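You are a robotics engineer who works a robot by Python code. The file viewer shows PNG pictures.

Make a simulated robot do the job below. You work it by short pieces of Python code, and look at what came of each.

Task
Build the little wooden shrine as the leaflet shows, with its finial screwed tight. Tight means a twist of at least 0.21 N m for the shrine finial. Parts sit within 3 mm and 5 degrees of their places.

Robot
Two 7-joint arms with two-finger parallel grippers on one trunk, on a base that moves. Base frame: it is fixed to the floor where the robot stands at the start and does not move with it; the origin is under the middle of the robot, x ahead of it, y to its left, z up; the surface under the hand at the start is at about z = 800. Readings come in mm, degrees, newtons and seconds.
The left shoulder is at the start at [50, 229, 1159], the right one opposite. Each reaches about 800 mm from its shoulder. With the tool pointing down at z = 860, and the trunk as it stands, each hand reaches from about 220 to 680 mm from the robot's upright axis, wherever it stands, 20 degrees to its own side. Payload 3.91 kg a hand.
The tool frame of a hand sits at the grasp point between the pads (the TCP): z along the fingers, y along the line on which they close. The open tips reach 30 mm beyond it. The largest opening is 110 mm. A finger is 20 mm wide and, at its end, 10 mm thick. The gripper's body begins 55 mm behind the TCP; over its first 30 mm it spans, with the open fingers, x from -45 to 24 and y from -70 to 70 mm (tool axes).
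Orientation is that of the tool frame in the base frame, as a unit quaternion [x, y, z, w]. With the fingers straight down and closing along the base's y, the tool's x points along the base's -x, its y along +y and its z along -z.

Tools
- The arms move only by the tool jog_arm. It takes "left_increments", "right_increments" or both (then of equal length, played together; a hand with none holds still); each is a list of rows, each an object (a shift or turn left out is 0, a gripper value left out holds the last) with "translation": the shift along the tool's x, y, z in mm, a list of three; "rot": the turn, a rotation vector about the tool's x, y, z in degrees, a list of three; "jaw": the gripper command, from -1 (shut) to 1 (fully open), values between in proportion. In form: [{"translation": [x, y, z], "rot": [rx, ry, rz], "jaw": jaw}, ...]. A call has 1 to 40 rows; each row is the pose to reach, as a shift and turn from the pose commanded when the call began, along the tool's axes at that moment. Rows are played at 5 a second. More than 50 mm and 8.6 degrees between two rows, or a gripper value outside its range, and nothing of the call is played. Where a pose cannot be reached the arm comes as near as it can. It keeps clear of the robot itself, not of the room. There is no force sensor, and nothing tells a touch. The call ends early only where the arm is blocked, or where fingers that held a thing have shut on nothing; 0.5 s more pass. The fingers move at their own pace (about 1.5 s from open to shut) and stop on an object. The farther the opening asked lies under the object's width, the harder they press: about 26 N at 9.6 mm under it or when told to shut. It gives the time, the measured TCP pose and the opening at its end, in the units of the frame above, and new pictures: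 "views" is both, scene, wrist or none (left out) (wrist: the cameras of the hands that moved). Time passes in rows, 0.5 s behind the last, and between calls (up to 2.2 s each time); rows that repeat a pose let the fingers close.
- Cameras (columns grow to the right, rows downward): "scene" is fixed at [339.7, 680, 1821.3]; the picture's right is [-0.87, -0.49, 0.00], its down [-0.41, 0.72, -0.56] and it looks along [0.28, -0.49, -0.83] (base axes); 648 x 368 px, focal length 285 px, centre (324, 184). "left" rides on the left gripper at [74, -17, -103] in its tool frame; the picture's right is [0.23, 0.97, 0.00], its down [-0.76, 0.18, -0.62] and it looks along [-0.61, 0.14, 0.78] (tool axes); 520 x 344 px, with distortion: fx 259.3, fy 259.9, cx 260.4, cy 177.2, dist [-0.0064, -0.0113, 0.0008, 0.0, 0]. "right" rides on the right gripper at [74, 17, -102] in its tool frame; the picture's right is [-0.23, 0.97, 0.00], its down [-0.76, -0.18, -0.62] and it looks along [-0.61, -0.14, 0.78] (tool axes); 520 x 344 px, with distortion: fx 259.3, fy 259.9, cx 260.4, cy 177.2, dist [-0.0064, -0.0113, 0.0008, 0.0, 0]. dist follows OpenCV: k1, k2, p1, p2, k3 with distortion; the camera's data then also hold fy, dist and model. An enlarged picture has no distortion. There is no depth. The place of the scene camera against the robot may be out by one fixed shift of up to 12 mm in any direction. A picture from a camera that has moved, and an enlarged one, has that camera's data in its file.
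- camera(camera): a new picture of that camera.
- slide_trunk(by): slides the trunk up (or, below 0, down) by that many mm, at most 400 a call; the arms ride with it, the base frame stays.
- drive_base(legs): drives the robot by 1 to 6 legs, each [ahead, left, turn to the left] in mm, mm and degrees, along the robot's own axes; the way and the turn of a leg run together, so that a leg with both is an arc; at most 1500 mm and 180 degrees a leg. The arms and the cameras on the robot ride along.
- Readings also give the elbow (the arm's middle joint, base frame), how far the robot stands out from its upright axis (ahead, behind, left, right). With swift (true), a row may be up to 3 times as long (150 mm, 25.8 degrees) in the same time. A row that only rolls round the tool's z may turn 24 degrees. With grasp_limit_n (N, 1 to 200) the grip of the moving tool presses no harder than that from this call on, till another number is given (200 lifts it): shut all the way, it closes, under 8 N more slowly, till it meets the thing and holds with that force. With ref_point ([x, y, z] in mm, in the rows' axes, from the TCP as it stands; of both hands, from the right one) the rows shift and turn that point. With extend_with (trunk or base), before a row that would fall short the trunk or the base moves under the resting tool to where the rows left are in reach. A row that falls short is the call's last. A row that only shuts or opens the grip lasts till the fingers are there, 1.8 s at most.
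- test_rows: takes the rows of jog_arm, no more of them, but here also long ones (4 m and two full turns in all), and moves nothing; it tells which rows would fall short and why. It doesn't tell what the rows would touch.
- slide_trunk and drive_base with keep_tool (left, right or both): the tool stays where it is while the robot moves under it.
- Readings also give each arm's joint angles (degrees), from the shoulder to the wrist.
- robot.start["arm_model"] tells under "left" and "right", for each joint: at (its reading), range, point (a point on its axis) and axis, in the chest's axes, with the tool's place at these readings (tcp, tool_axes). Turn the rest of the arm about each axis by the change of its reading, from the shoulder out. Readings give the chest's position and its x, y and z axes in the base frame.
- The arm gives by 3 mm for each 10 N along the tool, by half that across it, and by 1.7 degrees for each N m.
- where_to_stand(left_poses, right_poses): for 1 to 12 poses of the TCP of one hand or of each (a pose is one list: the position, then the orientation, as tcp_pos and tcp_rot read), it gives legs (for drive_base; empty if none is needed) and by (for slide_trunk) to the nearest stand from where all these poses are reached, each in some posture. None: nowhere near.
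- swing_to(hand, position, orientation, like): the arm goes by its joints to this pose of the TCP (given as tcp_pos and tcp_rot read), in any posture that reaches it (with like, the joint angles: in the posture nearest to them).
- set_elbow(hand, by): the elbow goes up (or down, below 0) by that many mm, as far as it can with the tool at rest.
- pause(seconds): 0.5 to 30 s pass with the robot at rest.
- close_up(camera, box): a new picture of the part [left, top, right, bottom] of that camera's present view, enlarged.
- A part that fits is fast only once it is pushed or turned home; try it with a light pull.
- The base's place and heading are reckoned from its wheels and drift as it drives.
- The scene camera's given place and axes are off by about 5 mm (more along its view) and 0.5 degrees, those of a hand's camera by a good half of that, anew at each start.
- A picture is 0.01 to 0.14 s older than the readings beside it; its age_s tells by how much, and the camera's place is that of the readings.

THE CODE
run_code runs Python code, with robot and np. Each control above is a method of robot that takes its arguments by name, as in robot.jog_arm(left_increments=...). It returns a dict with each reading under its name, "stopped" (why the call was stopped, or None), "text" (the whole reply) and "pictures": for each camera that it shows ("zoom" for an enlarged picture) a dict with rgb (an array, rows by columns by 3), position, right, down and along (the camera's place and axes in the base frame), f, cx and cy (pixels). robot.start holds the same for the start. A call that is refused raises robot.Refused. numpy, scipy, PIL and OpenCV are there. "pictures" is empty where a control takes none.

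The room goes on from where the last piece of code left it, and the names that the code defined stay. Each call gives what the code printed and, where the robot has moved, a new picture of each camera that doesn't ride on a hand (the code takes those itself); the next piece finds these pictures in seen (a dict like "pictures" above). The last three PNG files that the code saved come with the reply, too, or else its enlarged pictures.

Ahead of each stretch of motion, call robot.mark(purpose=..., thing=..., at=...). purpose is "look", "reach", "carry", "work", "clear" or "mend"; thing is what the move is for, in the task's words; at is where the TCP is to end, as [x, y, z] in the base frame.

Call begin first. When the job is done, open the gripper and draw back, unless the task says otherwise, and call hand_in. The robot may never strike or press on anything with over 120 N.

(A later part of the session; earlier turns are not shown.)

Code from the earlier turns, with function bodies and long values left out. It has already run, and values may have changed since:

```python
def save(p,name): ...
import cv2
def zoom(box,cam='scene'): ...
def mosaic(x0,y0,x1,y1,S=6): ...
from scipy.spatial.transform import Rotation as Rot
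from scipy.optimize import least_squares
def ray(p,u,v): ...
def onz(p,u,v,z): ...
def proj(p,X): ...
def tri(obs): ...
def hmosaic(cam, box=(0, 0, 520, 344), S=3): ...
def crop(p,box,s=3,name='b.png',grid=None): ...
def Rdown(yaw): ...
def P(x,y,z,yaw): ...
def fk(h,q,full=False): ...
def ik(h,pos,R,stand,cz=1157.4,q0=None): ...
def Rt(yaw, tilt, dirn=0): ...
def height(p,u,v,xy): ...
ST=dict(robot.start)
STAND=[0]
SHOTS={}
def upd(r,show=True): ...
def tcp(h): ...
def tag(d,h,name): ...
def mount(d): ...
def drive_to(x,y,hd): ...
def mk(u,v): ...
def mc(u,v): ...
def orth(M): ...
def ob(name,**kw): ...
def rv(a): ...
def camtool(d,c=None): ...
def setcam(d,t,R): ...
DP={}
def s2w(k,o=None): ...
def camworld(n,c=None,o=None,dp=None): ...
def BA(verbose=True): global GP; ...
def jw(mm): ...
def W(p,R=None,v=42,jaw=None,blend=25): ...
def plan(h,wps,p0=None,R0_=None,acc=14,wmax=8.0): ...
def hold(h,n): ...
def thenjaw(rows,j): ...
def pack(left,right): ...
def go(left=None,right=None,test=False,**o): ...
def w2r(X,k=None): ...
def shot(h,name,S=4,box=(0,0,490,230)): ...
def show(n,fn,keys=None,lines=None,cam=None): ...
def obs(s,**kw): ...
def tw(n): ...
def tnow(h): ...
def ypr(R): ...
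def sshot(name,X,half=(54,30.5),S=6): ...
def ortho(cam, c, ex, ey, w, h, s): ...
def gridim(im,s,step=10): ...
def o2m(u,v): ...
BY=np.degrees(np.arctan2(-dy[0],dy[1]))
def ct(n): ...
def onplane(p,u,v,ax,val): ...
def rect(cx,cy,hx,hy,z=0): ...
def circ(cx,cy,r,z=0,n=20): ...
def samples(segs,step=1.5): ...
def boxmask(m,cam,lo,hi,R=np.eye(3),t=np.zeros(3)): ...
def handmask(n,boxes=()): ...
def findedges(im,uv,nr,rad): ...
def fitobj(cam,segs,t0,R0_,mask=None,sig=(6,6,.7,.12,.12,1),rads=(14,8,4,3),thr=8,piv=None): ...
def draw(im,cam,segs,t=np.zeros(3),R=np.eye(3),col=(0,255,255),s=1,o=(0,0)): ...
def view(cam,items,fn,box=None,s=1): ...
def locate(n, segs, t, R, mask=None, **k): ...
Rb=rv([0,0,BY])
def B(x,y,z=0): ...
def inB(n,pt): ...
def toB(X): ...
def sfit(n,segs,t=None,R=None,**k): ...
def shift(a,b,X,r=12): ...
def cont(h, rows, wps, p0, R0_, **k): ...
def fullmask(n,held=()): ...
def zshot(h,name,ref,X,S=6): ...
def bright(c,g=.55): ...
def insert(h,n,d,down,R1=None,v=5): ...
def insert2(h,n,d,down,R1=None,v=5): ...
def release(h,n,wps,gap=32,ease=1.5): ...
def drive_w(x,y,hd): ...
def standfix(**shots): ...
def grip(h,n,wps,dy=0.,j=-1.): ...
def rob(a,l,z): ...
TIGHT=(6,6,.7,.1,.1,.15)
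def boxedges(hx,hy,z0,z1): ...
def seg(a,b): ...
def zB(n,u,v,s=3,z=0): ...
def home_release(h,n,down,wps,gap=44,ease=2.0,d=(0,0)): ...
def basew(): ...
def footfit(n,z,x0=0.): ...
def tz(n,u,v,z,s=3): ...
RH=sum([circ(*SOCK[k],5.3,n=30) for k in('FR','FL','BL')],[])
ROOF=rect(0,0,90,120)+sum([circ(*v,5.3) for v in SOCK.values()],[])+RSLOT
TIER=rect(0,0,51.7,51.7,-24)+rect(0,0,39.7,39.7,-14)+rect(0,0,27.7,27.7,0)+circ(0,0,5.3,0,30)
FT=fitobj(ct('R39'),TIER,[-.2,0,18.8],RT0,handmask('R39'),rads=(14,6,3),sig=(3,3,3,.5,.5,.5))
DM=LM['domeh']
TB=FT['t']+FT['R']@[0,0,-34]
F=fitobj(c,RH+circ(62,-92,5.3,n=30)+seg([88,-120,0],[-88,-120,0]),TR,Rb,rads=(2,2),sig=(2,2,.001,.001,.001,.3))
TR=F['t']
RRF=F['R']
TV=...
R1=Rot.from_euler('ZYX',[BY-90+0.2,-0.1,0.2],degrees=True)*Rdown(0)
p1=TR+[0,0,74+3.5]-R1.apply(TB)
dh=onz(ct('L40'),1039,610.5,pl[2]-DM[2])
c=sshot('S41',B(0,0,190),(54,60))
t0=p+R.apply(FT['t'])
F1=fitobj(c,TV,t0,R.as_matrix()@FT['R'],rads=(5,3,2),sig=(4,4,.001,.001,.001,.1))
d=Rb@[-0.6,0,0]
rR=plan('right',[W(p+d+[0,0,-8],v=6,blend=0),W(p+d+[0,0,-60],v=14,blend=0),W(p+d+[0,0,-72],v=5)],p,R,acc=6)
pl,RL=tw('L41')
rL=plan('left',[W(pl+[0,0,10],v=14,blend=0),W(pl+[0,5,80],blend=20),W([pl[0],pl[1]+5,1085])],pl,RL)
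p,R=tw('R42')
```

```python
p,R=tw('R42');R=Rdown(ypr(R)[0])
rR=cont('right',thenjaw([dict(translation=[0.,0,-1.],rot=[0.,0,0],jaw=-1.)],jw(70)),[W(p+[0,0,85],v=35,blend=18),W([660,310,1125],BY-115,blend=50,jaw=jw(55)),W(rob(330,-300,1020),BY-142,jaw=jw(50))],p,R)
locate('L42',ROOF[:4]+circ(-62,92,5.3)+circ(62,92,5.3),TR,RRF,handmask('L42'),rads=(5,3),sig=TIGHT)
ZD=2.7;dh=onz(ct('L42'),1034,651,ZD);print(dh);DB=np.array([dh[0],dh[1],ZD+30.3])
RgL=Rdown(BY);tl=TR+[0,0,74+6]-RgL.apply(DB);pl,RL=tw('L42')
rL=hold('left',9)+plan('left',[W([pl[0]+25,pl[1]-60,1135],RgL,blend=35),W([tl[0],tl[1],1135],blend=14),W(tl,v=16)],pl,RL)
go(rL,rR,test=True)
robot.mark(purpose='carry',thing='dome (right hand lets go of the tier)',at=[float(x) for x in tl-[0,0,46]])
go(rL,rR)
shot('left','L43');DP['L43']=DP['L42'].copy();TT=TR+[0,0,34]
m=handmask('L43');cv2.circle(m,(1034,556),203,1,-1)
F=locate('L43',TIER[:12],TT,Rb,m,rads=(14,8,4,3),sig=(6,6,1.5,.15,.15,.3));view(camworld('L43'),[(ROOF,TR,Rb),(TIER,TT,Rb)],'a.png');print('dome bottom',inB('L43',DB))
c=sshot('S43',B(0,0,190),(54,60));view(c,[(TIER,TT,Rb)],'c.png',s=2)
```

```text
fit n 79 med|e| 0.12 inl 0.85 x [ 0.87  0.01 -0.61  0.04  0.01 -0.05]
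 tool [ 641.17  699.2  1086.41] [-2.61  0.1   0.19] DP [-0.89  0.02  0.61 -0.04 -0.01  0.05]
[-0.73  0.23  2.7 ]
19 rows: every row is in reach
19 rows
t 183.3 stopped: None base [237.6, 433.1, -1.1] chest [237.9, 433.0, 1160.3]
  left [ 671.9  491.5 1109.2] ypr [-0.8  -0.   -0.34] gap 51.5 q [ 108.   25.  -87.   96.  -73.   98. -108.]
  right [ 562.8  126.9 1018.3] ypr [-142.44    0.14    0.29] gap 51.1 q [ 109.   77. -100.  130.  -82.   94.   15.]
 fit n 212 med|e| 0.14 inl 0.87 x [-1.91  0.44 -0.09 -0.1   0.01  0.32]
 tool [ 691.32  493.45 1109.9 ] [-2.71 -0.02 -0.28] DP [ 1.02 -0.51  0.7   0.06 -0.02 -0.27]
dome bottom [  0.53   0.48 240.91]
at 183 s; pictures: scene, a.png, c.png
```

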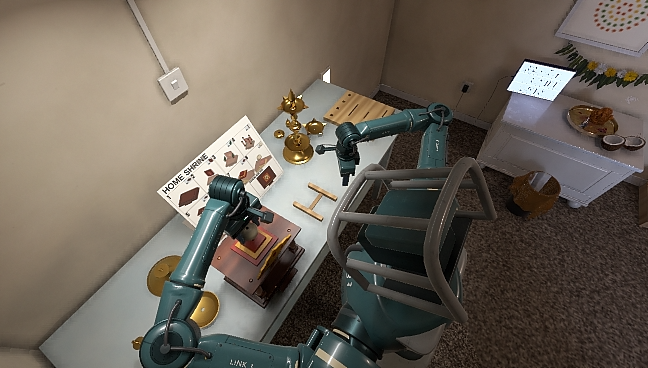

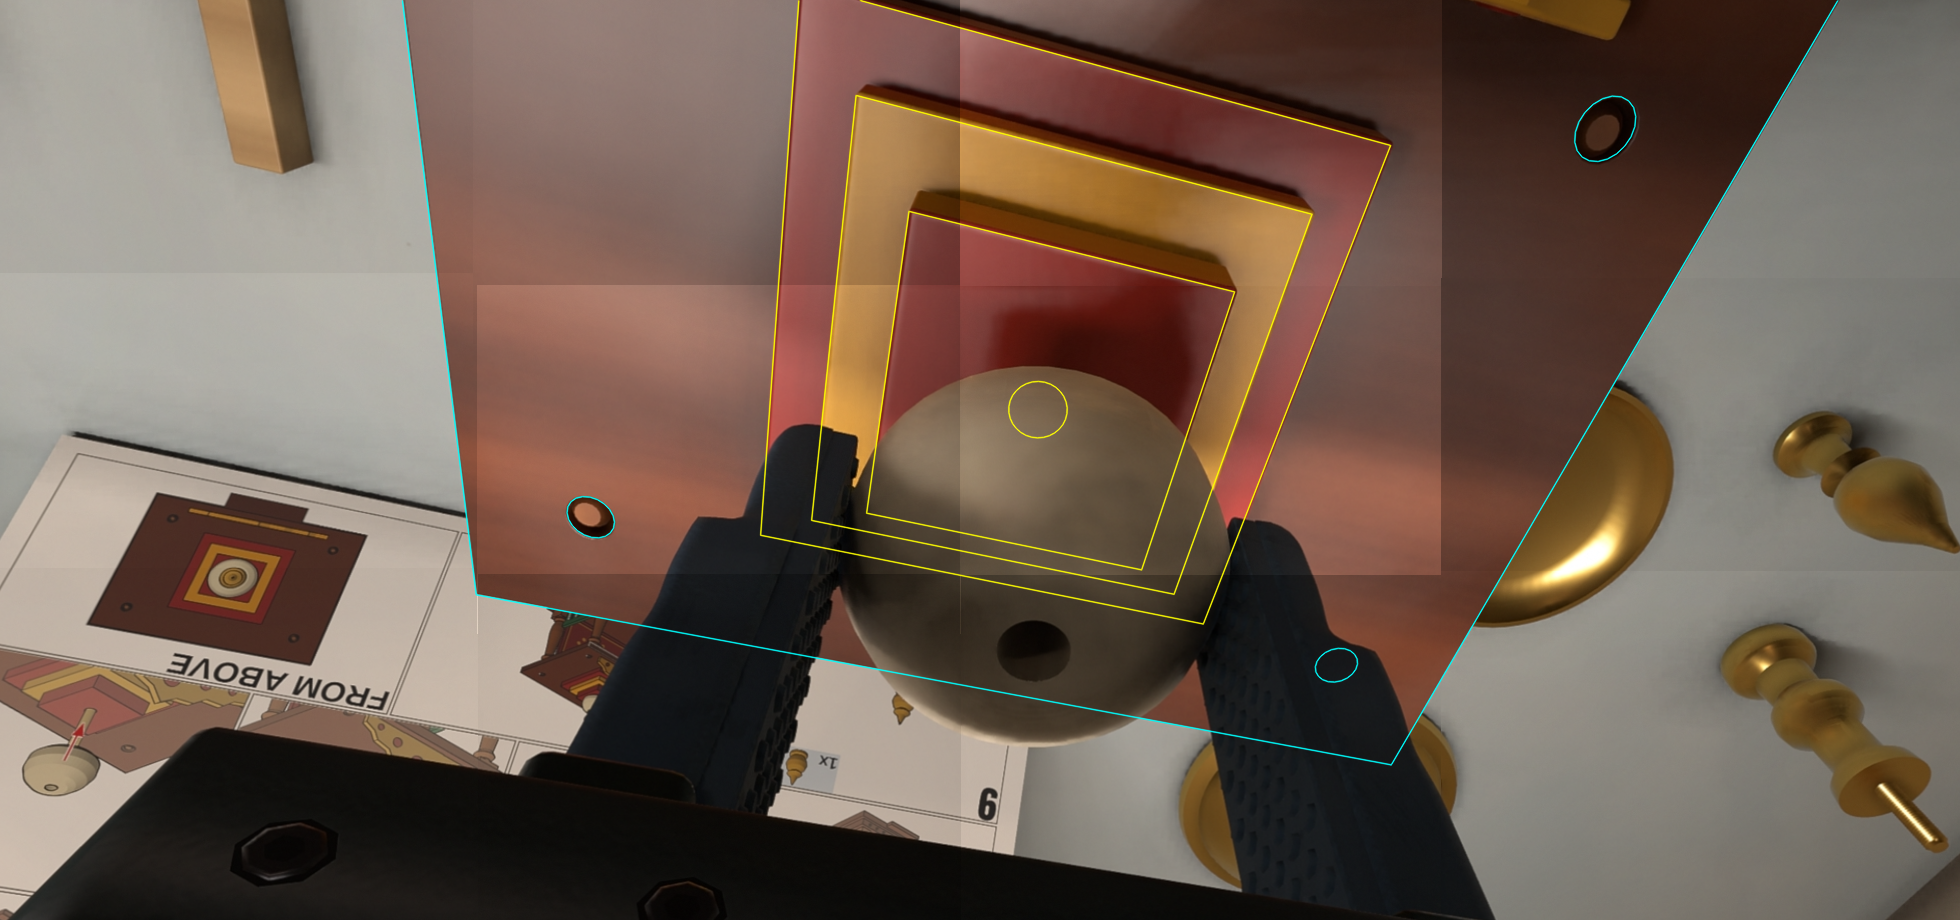

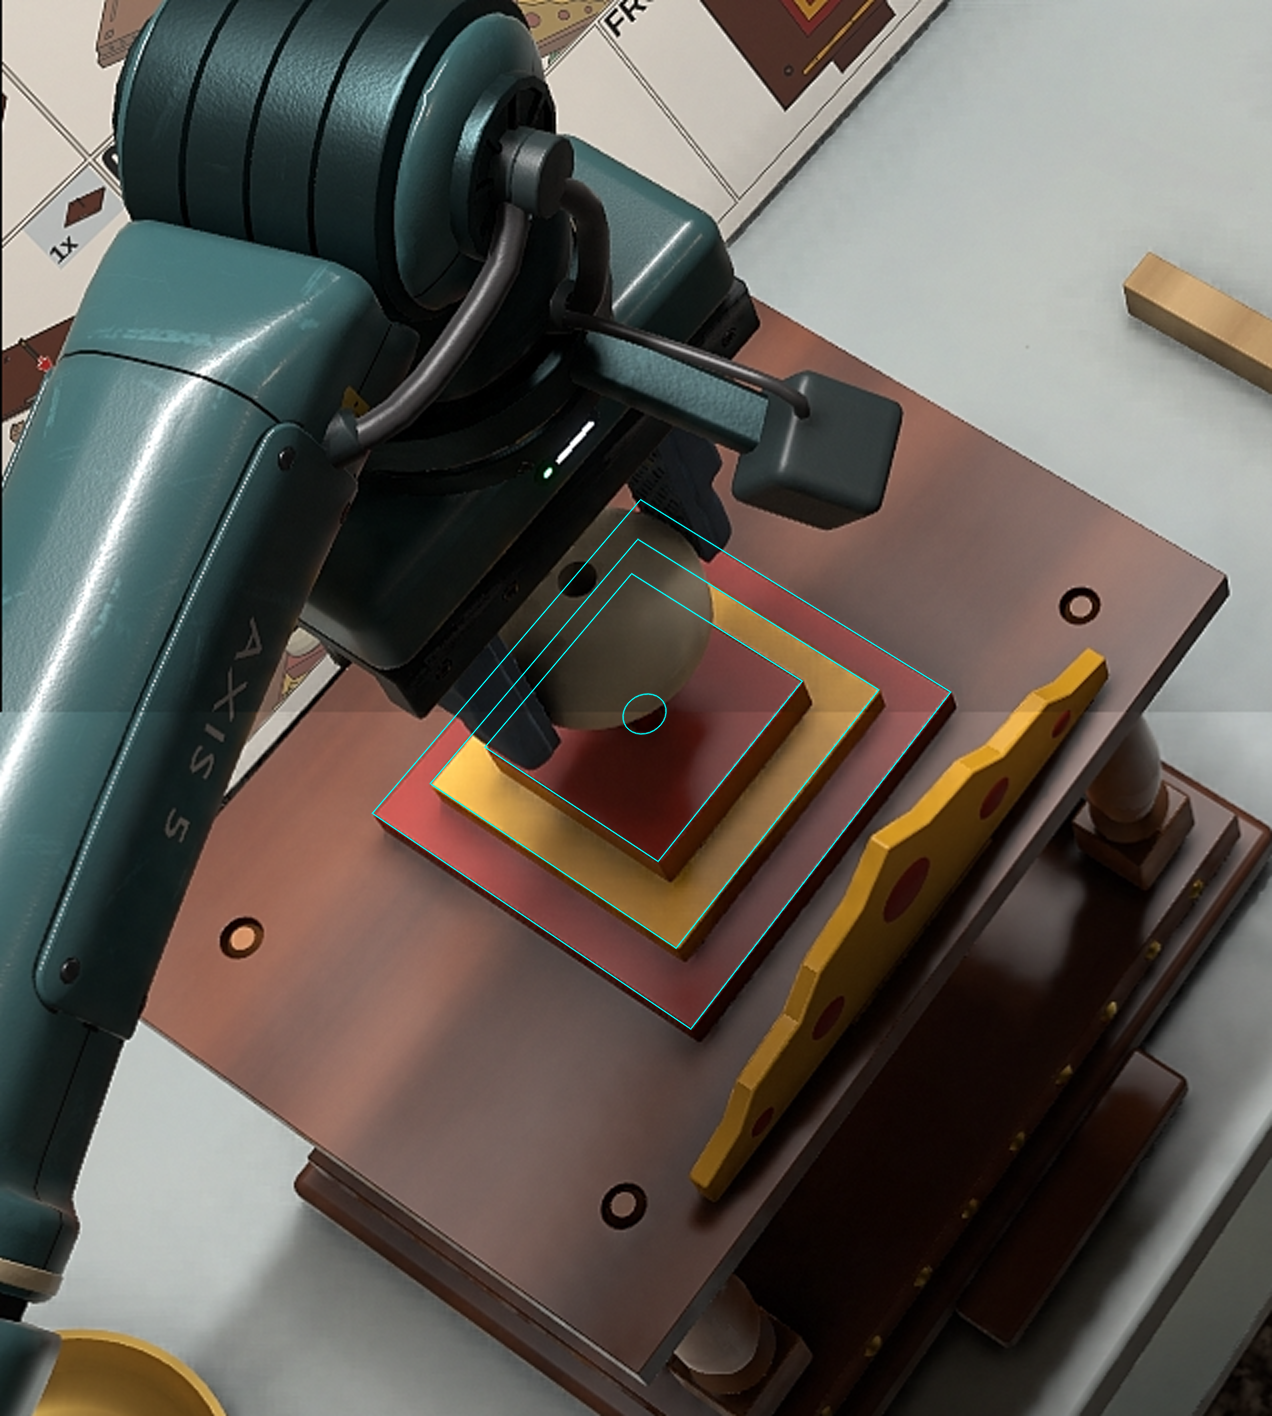

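```python
X,res=tri([(c,577/2-.25,579/2-.25),(camworld('L43'),1034,651)]);xb=toB(X);print(xb,res,toB(TR))
d=toB(TR)[:2]-(xb[:2]+inB('L43',DB)[:2])/2;print(d)
if np.abs(d).max()<1.5:
    p,R=tw('L43');dd=Rb@[d[0],d[1],0]
    robot.mark(purpose='work',thing='dome',at=[691,493,1065])
    go(plan('left',[W(p+dd+[0,0,-2],v=3,blend=0),W(p+dd+[0,0,-10],v=4,blend=0),W(p+dd+[0,0,-38],v=11,blend=0),W(p+dd+[0,0,-47],v=5)],p,R,acc=5),None)
shot('left','L44');DP['L44']=DP['L43'].copy()
F=locate('L44',TIER[:12],TT,Rb,m,rads=(14,8,4,3),sig=(6,6,1.5,.15,.15,.3));view(camworld('L44'),[(ROOF,TR,Rb)],'a.png');print('dome bottom',inB('L44',DB))
crop(SHOTS['L18'],(330,620,520,780),6,'b.png');crop(SHOTS['R1'],(1960,510,2080,630),8,'c.png')
```

```text
[ -1.26   0.29 273.72] [0.06 0.06] [  0.03   0.39 161.8 ]
[0.39 0.  ]
9 rows
t 185.4 stopped: None base [237.6, 433.1, -1.1] chest [238.0, 432.9, 1160.3]
  left [ 672.9  491.1 1062.8] ypr [-0.92 -0.12 -0.34] gap 51.5 q [ 103.   26.  -90.   99.  -77.   94. -107.]
  right [ 562.9  127.  1018.4] ypr [-142.44    0.14    0.29] gap 51.1 q [ 109.   77. -100.  130.  -82.   94.   15.]
 fit n 193 med|e| 0.41 inl 0.88 x [ 0.73  0.1   0.06  0.06  0.04 -0.06]
 tool [ 691.57  492.95 1063.44] [-2.76 -0.17 -0.34] DP [ 0.28 -0.6   0.64  0.   -0.05 -0.2 ]
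dome bottom [  0.88  -0.04 194.45]
at 185 s; pictures: scene, a.png, b.png, c.png
```

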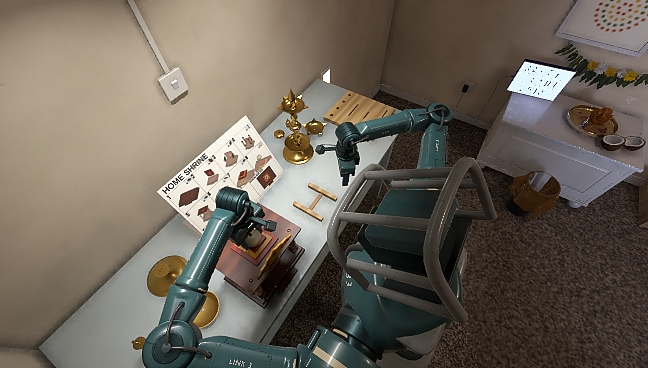

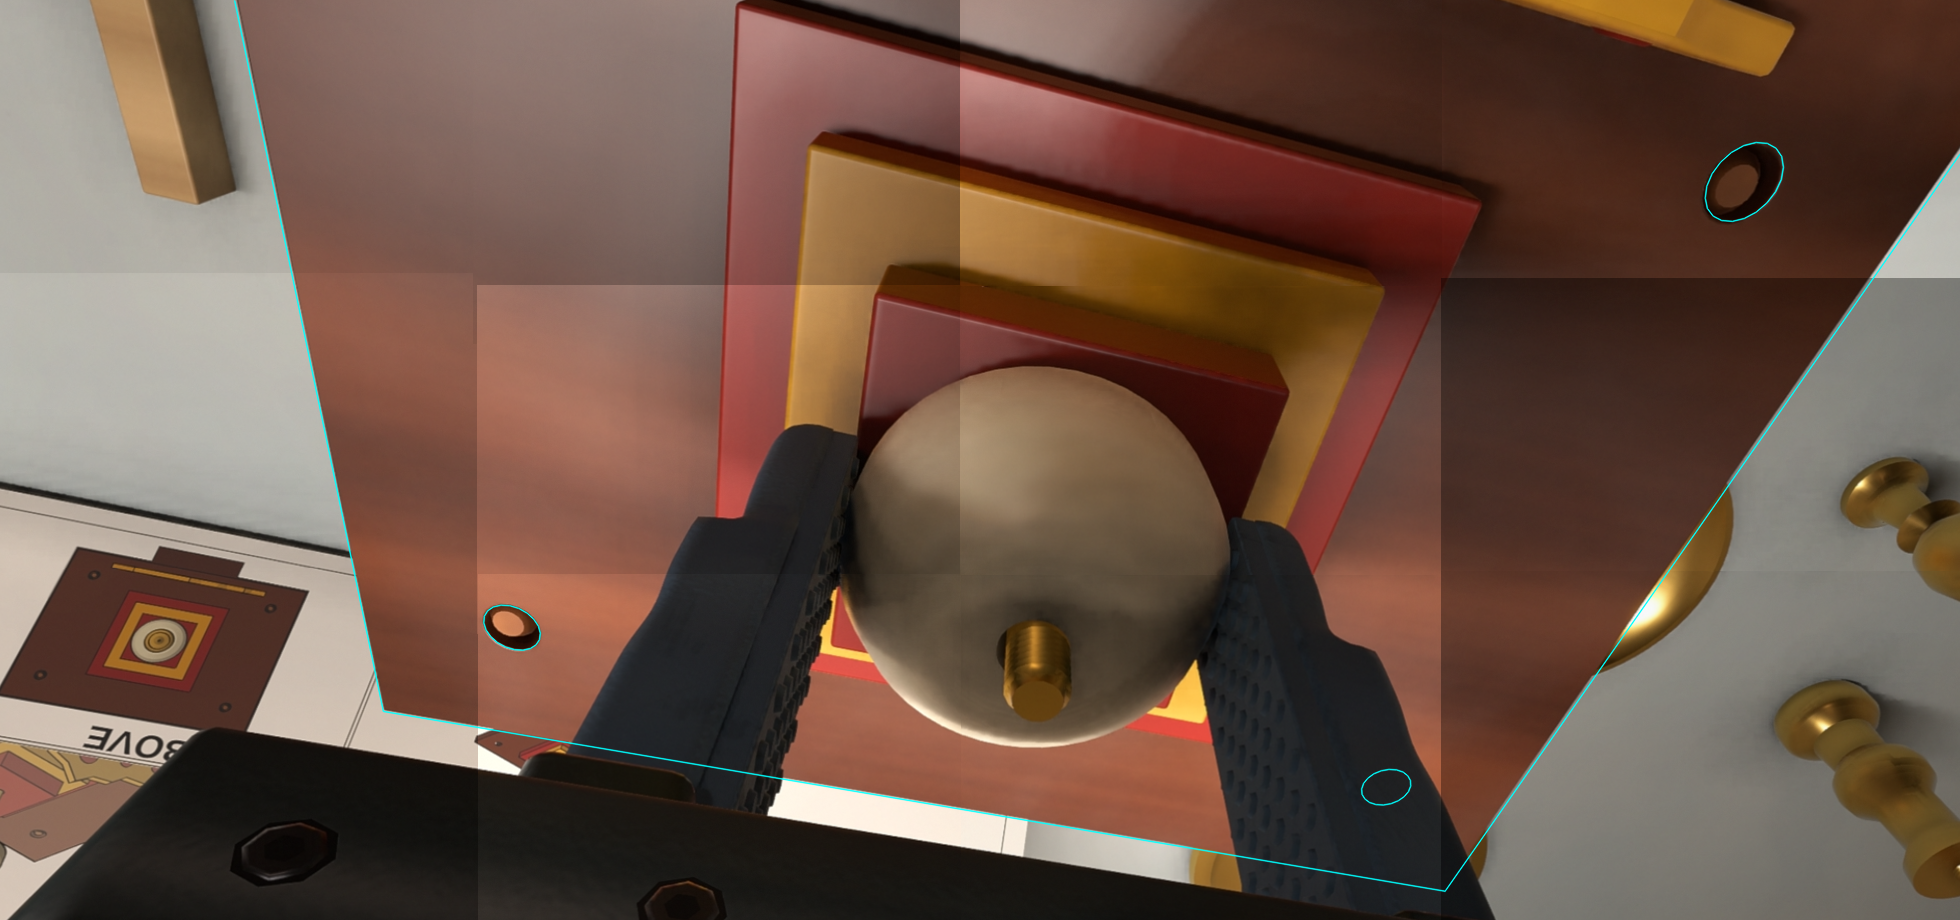

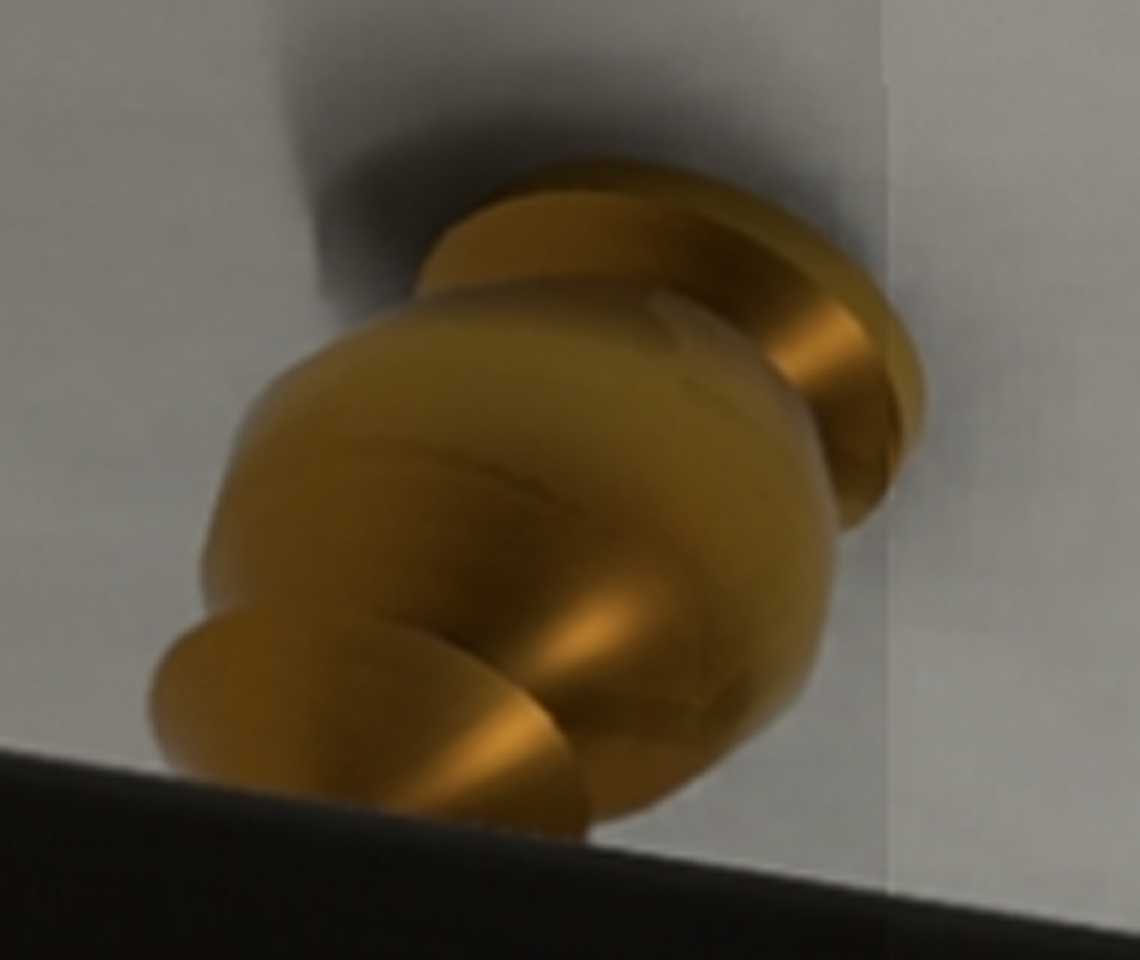

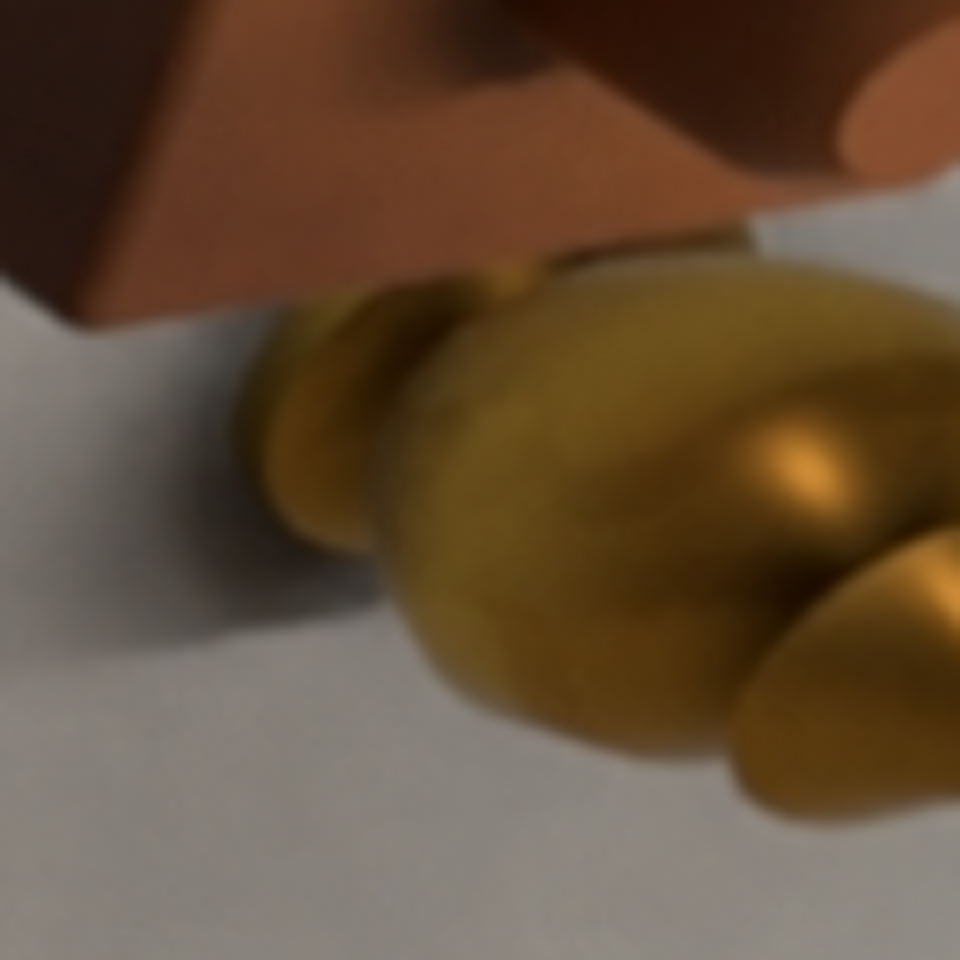

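```python
cl=camworld('L18');cm=camworld('MO');ZT=799.6
def cl_(u,v): return (330+(u+.5)/6-.5,620+(v+.5)/6-.5)
def cm_(u,v): return (1000+(u+.5)/5-.5,340+(v+.5)/5-.5)
footp=[(420,285),(470,205),(560,190),(700,222),(830,300),(888,400),(885,490),(845,528)];colp=[(150,700),(190,630),(290,605),(430,630),(540,705),(588,800),(175,765)]
def f(x):
    cx,cy,rf,rc,zc,zt=x;r=[]
    for uv in footp: r.append(np.linalg.norm(onz(cl,*cl_(*uv),ZT+3)[:2]-[cx,cy])-rf)
    for uv in [(587,590),(650,631),(610,620)]: r.append(np.linalg.norm(onz(cm,*cm_(*uv),ZT)[:2]-[cx,cy])-rf)
    for uv in colp: r.append(np.linalg.norm(onz(cl,*cl_(*uv),ZT+zc)[:2]-[cx,cy])-rc)
    for uv in [(576,433),(695,428),(635,474)]: r.append(np.linalg.norm(onz(cm,*cm_(*uv),ZT+zc)[:2]-[cx,cy])-rc)
    return np.r_[r,onz(cm,*cm_(624,349),ZT+zt)[:2]-[cx,cy]]
s=least_squares(f,[1012,-135,12,10,38,58]);print(s.x,s.fun);FIN=s.x[:2]
def profile(cam,uv,axis,z0):
    zs=np.arange(0,60.);return np.array([np.linalg.norm(onz(cam,*uv,z0+z)[:2]-axis) for z in zs])
pf=np.min([profile(cl,cl_(*uv),FIN,ZT) for uv in [(203,570),(215,490),(240,425),(275,375),(330,335),(838,560),(828,630),(810,685),(760,730),(710,765),(650,805),(600,820),(211,612)]],0);print(pf[5:40])
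LAMP=np.mean([onz(camworld('L1'),*uv,ZT+4) for uv in[(1062,712),(1338,690)]],0);print(LAMP,height(cm,*mk(1133,230),LAMP[:2]))
zl=height(cm,*mk(1145,330),LAMP[:2])[2]
for uv in [(1050,349),(1239,340),(1148,394),(1087,273),(1199,268)]: print(' spike',onz(cm,*mk(*uv),zl))
for st in[(250,-130,50),(238,-130,49),(252,-120,54)]:
    q=np.array(ST['right_joint angles'])
    for pt in[(697,-80,1020),(780,-190,1000),(890,-215,970),(FIN[0],FIN[1],920),(FIN[0],FIN[1],832)]:
        q,e=ik('right',pt,Rdown(-92.7),st,1158,q);T,A,pp=fk('right',q,True);print(st,q.round(0),round(e,1),(Rot.from_euler('z',st[2],degrees=True).apply(pp[3])+[st[0],st[1],1158]).round(0))
```

```text
[1015.17 -143.7    11.95    9.68   33.32   52.45] [-0.66  0.25  0.07 -0.18  0.28  0.09  0.31  0.09  0.52 -0.6  -0.17 -0.08 -0.17 -0.24  0.28  0.4   0.36 -0.32  0.9  -0.42 -0.71  0.34  0.28]
[12.68 12.45 12.31 12.26 12.3  12.43 12.65 12.71 12.8  12.97 13.24 13.46 13.52 13.34 13.25 12.98 12.67 12.44 12.14 11.61 10.94 10.34  9.85  9.47  9.23  9.13
  9.17  9.36  9.68 10.12 10.68 11.32 12.04 12.83 13.67]
[868.85 -20.13 803.6 ] [ 874.62  -15.68 1161.31]
 spike [ 918.35   29.81 1083.47]
 spike [ 815.93  -37.39 1083.47]
 spike [ 839.89   34.19 1083.47]
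 spike [ 940.01  -44.66 1083.47]
 spike [ 876.91  -85.84 1083.47]
(250, -130, 50) [ 110.   79. -100.  130.  -81.   95.   14.] 0.0 [ 735. -377. 1181.]
(250, -130, 50) [108. 101. -99. 123. -88.  99. -15.] 0.0 [ 669. -466. 1142.]
(250, -130, 50) [ 105.   95. -103.   97.  -91.   92.  -34.] 0.0 [ 693. -442. 1152.]
(250, -130, 50) [  90.   65. -102.   51.  -82.   81.  -52.] 0.0 [ 762. -300. 1155.]
(250, -130, 50) [  78.   60. -102.   43.  -77.   70.  -55.] 0.0 [ 763. -277. 1118.]
(238, -130, 49) [ 109.   78. -100.  128.  -81.   95.   11.] 0.0 [ 722. -378. 1183.]
(238, -130, 49) [ 108.   98. -100.  120.  -88.   98.  -17.] 0.0 [ 662. -463. 1147.]
(238, -130, 49) [ 105.   91. -104.   94.  -90.   91.  -36.] 0.0 [ 686. -436. 1156.]
(238, -130, 49) [  89.   60. -101.   43.  -81.   81.  -56.] 0.0 [ 752. -283. 1151.]
(238, -130, 49) [  77.   54. -100.   34.  -77.   72.  -60.] 0.0 [ 750. -256. 1109.]
(252, -120, 54) [111.  89. -99. 135. -81.  98.  13.] 0.0 [ 732. -375. 1164.]
(252, -120, 54) [108. 110. -97. 125. -89. 102. -18.] 0.0 [ 658. -457. 1127.]
(252, -120, 54) [ 106.  103. -102.  100.  -93.   94.  -37.] 0.0 [ 685. -434. 1139.]
(252, -120, 54) [  92.   74. -104.   57.  -83.   81.  -51.] 0.0 [ 764. -303. 1157.]
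(252, -120, 54) [  79.   69. -105.   50.  -76.   68.  -54.] 0.0 [ 769. -280. 1128.]
at 185 s; pictures: none, as the robot has not moved
```

```python
p,R=tw('L44');R=Rdown(ypr(R)[0])
robot.mark(purpose='clear',thing='dome',at=[566,693,1125])
go(cont('left',thenjaw([dict(translation=[0.,0,-.7],rot=[0.,0,0],jaw=-1.)],jw(68)),[W(p+[0,0,68],v=35,blend=15),W(rob(300,260,1125))],p,R),None)
def drive_to(x,y,hd):
    bx,by,bh=ST['robot x, y, heading'];d=Rot.from_euler('z',-(bh+hd)/2,degrees=True).apply([x-bx,y-by,0])/np.sinc((hd-bh)/360)
    print('leg',d,hd-bh);r=robot.drive_base(legs=[[float(d[0]),float(d[1]),float(hd-bh)]]);STAND[0]+=1
    return upd(r)
robot.mark(purpose='reach',thing='finial',at=[1015,-144,835])
drive_w(252,-135,51)
c=sshot('S45',B(0,0,150),(54,60));view(c,[(circ(0,0,3,74),TR,Rb)],'c.png',s=2)
shot('right','R45');show('R45','a.png')
```

```text
13 rows
t 188.6 stopped: None base [237.6, 433.1, -1.1] chest [238.0, 432.9, 1160.0]
  left [ 540.6  688.5 1125.5] ypr [-1.03 -0.12 -0.46] gap 67.8 q [ 112.   70.  -79.  130.  -63.  108. -114.]
  right [ 562.8  126.9 1018.4] ypr [-142.44    0.14    0.29] gap 51.1 q [ 109.   77. -100.  130.  -81.   94.   15.]
leg [-249.71 -551.01    0.  ] 53.73744361988605
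t 194.0 stopped: None base [251.8, -144.9, 52.0] chest [253.4, -146.1, 1159.8]
  left [ 232.   252.3 1124.6] ypr [51.85 -0.11 -0.31] gap 67.8 q [ 112.   69.  -79.  130.  -63.  108. -114.]
  right [ 692.3  -71.  1019.1] ypr [-89.84   0.16   0.32] gap 51.1 q [ 109.   77. -100.  130.  -82.   94.   15.]
at 194 s; pictures: scene, c.png, a.png
```

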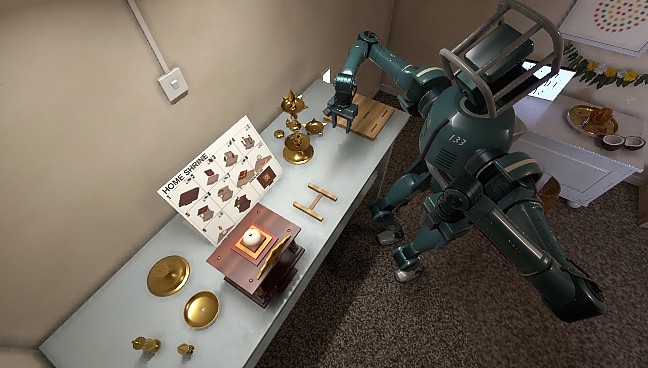

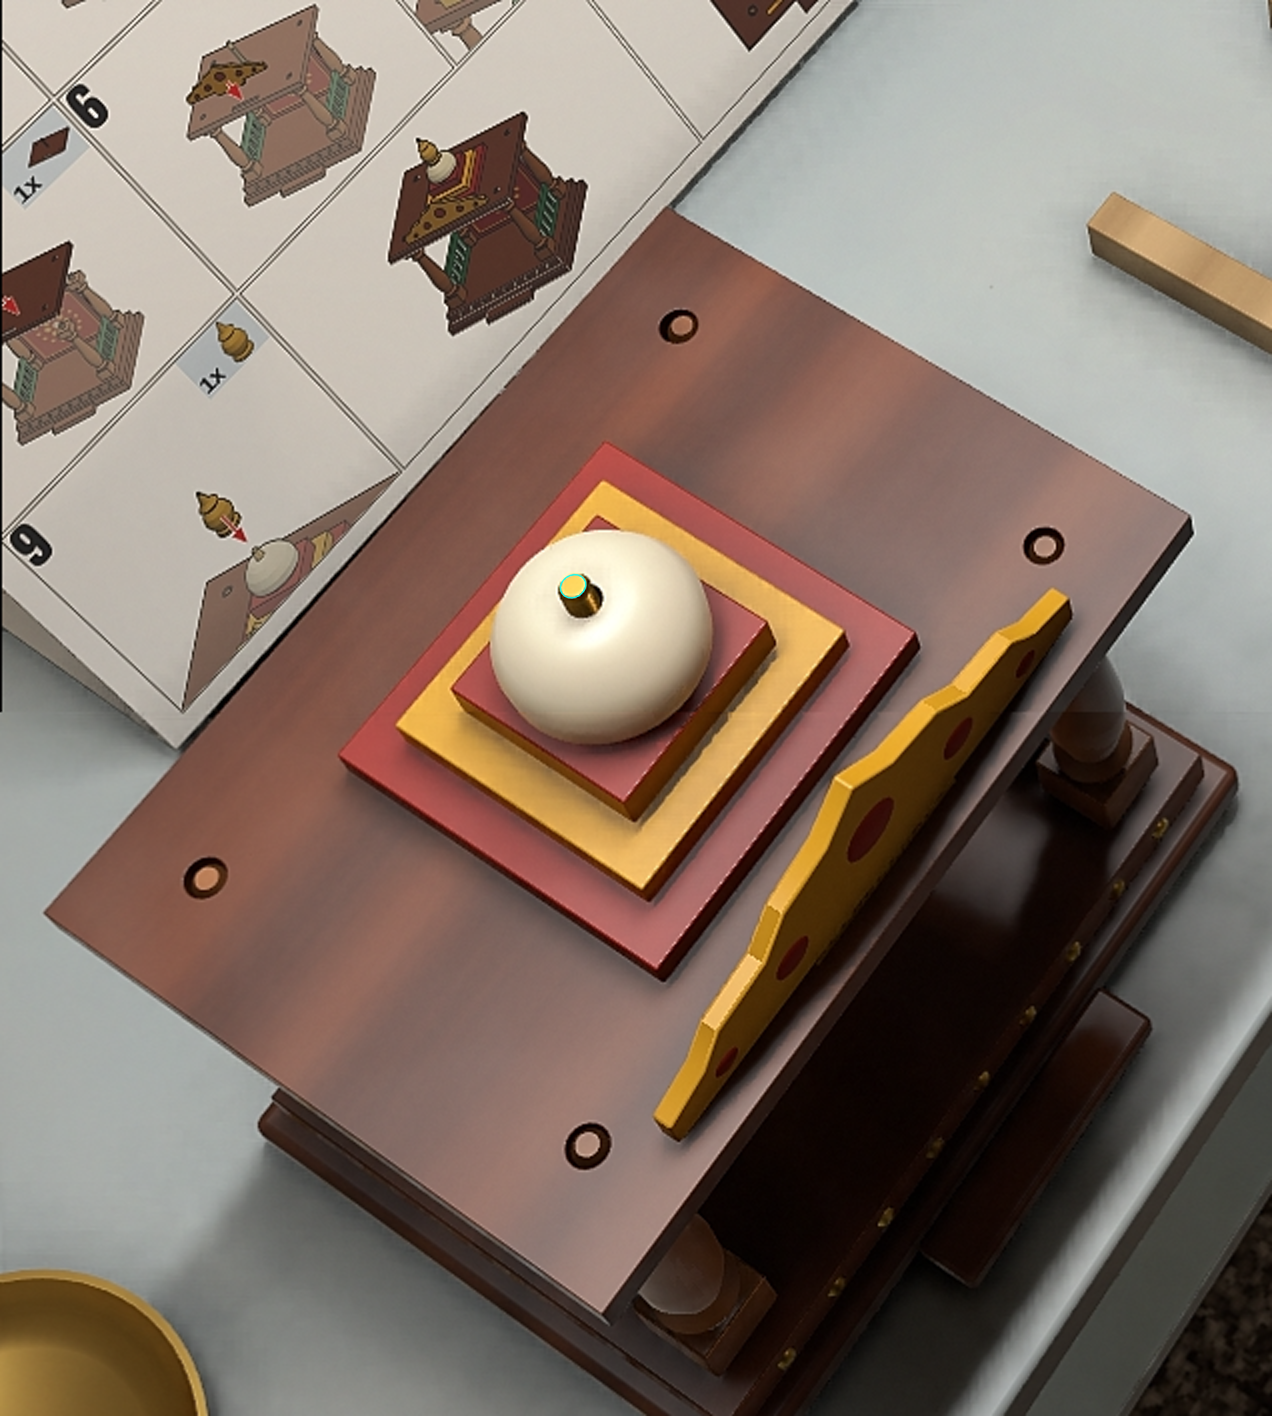

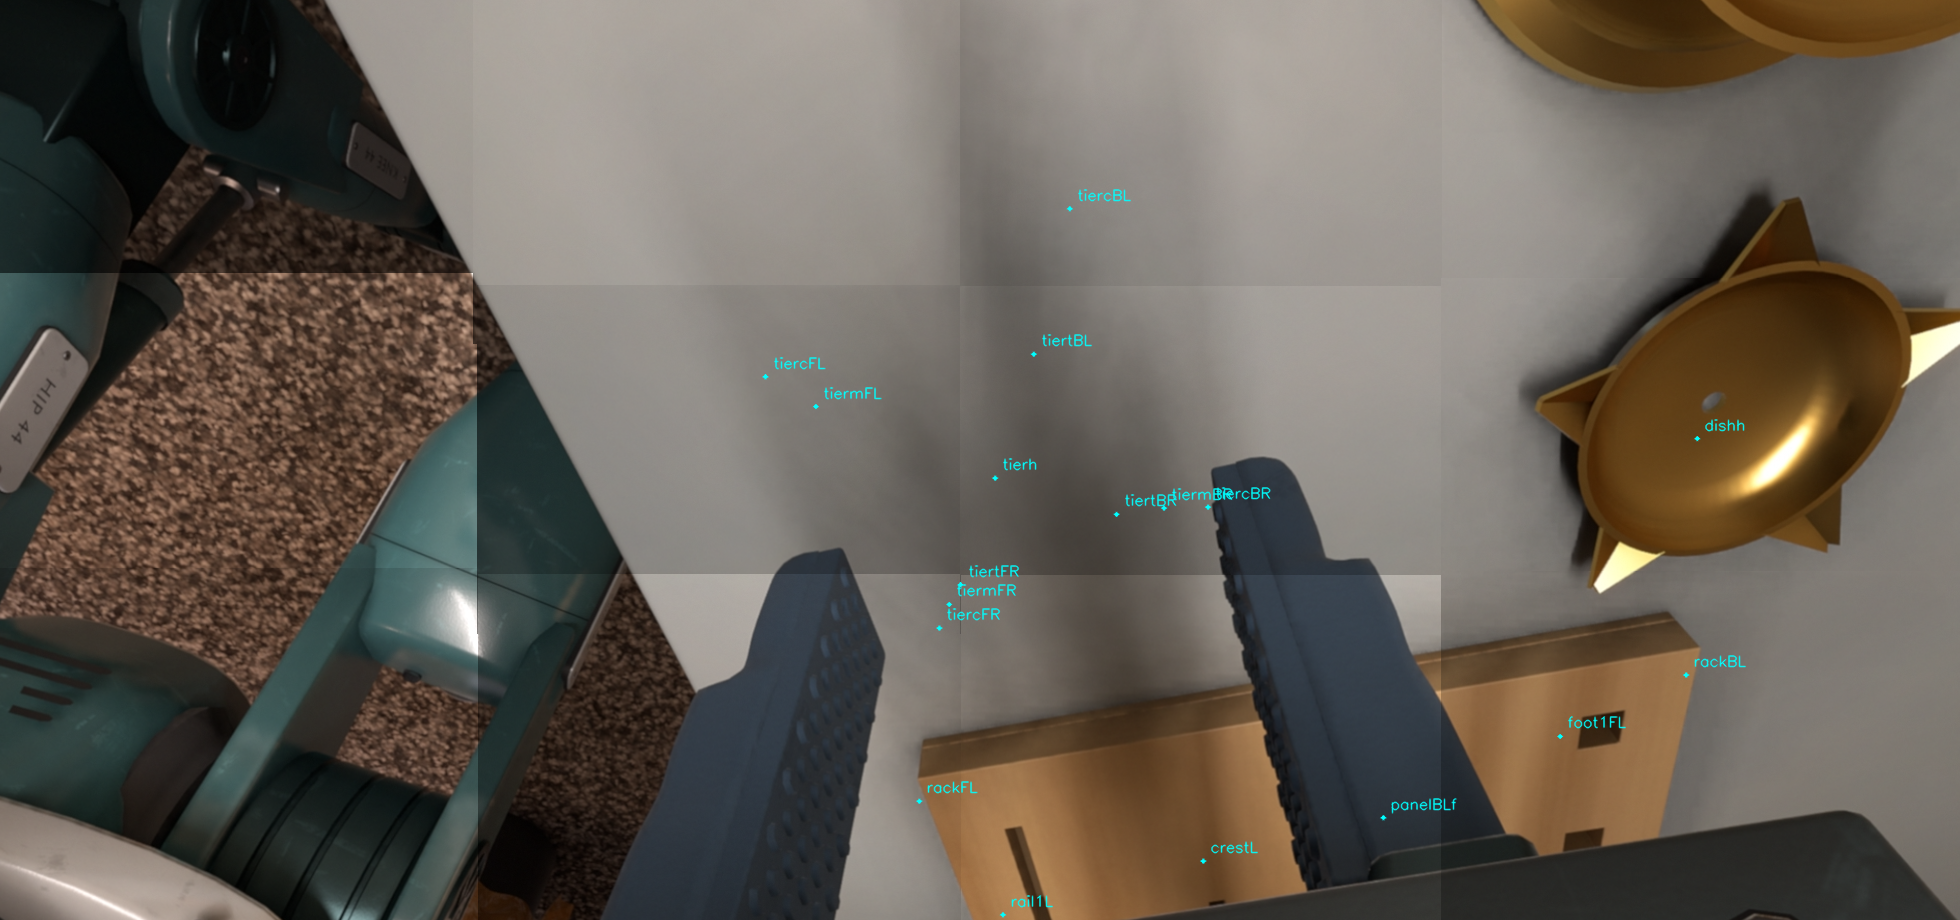

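```python
r=standfix(R45=dict(dishh=(1714,402),rackFL=(918,778),rackBL=(1699,648)))
print(r)
print(basew())
print(tnow('right'))
show('R45','a.png')
import inspect
```

```text
R45 rms 0.77 dp [-0.01 -0.02 -0.01 -0.01  0.    0.  ] []
SOFF [-3.27  3.02 -1.6 ]
None
[ 248.67 -141.88   50.4 ]
(array([ 691.06,  -80.31, 1019.1 ]), Rotation.from_matrix(array([[ 0.03,  1.  ,  0.01],
                            [ 1.  , -0.03,  0.  ],
                            [ 0.  ,  0.01, -1.  ]])))
at 194 s; pictures: a.png
```

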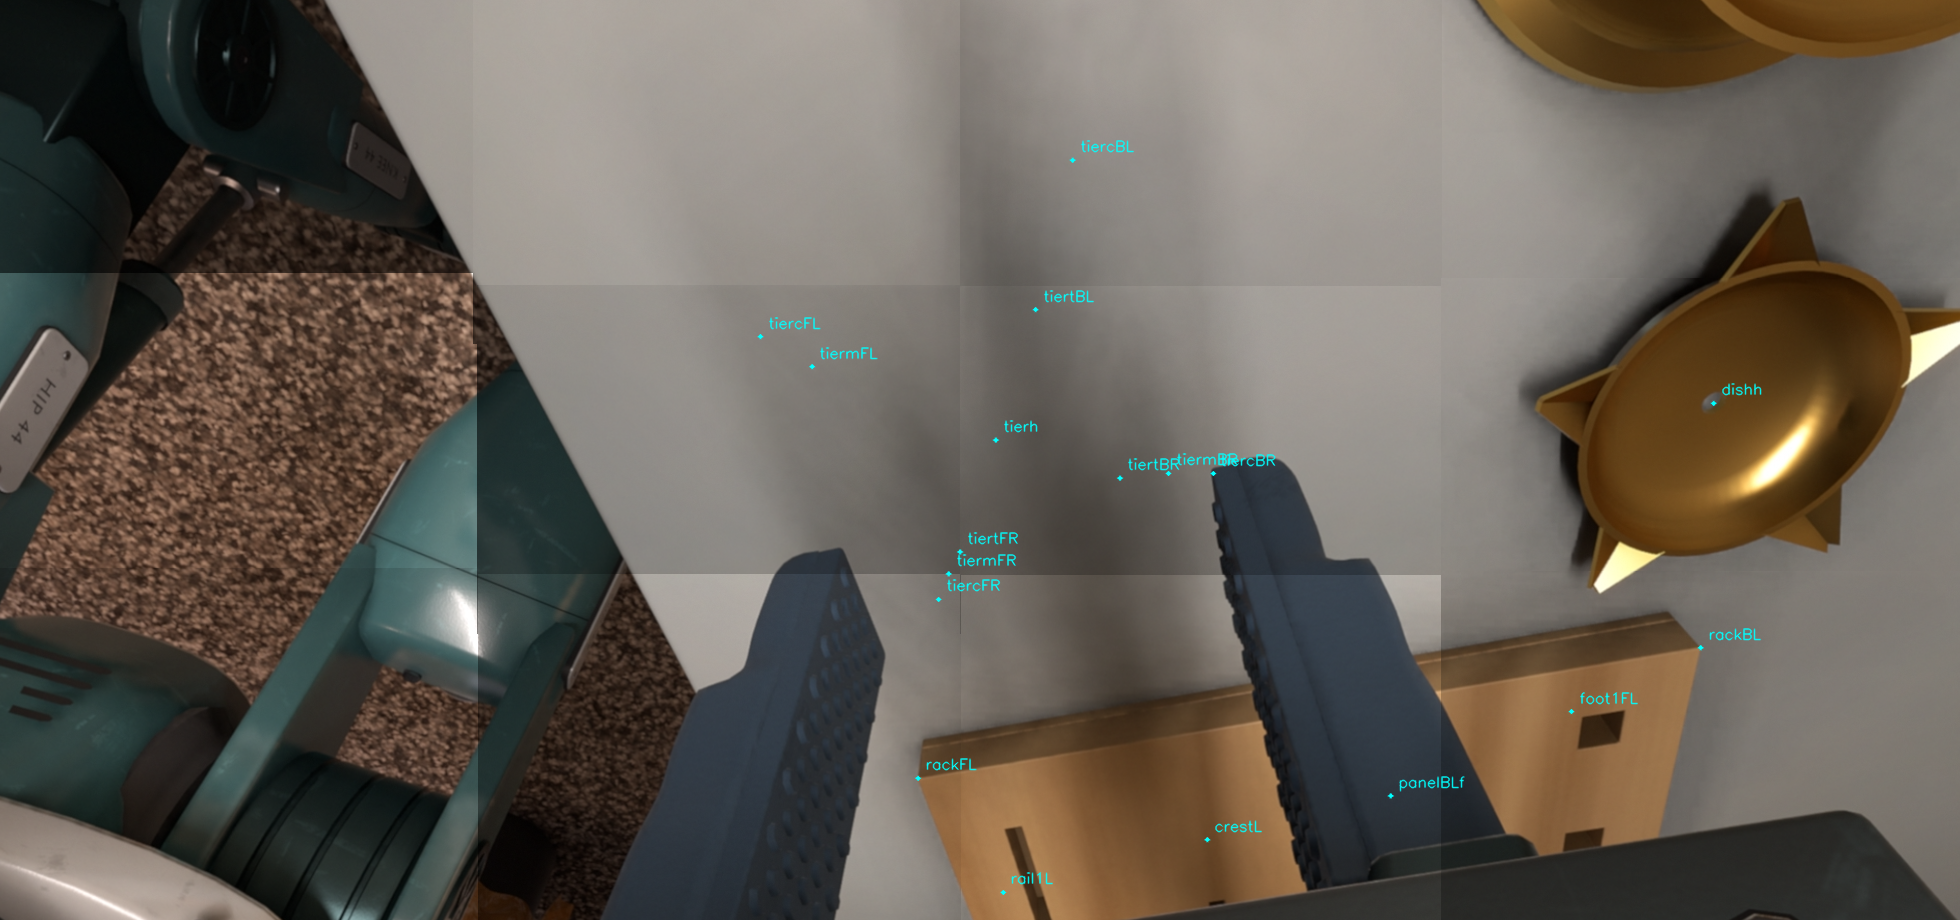

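```python
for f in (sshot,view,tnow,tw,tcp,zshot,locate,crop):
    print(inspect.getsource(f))
from PIL import Image
r=robot.camera(camera='scene');c=r['pictures']['scene']
Image.fromarray(c['rgb']).resize((1944,1104),Image.LANCZOS).save('a.png')
s=sshot('Sfin',np.array([FIN[0],FIN[1],830.]))
print(type(s))
```

```text
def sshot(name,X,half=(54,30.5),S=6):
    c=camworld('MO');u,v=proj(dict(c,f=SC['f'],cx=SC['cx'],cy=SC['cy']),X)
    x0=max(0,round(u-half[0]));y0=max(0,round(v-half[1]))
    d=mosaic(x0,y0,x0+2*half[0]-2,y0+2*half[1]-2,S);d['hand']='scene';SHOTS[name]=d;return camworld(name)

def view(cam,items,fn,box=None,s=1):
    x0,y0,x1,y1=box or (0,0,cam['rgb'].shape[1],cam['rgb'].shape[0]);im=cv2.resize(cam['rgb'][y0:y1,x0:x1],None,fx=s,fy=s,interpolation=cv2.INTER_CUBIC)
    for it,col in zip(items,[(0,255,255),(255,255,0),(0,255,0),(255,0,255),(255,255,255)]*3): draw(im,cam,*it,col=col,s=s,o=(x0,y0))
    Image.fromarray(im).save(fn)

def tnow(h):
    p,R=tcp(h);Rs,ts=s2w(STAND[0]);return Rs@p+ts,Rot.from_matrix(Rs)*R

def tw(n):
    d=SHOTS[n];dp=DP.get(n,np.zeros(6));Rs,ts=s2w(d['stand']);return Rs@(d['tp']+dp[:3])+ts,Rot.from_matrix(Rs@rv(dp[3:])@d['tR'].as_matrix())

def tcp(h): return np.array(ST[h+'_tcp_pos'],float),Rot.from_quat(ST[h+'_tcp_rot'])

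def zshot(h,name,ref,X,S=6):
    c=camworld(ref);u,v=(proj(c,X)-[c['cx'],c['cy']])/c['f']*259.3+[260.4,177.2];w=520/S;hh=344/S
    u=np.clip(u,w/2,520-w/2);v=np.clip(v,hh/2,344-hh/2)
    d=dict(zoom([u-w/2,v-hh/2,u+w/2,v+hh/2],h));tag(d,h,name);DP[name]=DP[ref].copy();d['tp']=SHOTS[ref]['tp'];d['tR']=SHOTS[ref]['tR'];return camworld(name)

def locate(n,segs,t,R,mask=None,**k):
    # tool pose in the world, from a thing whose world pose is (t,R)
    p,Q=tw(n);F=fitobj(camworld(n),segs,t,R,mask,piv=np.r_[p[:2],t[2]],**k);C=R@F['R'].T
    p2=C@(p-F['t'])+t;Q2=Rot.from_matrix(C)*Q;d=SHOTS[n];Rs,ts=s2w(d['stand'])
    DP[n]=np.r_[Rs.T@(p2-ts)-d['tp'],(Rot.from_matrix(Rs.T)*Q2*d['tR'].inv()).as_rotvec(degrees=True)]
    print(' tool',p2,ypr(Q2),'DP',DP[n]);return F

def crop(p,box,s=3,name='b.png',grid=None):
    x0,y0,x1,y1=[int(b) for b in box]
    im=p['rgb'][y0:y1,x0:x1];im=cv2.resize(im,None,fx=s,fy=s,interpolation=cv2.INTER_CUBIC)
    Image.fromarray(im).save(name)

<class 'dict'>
at 194 s; pictures: a.png
```

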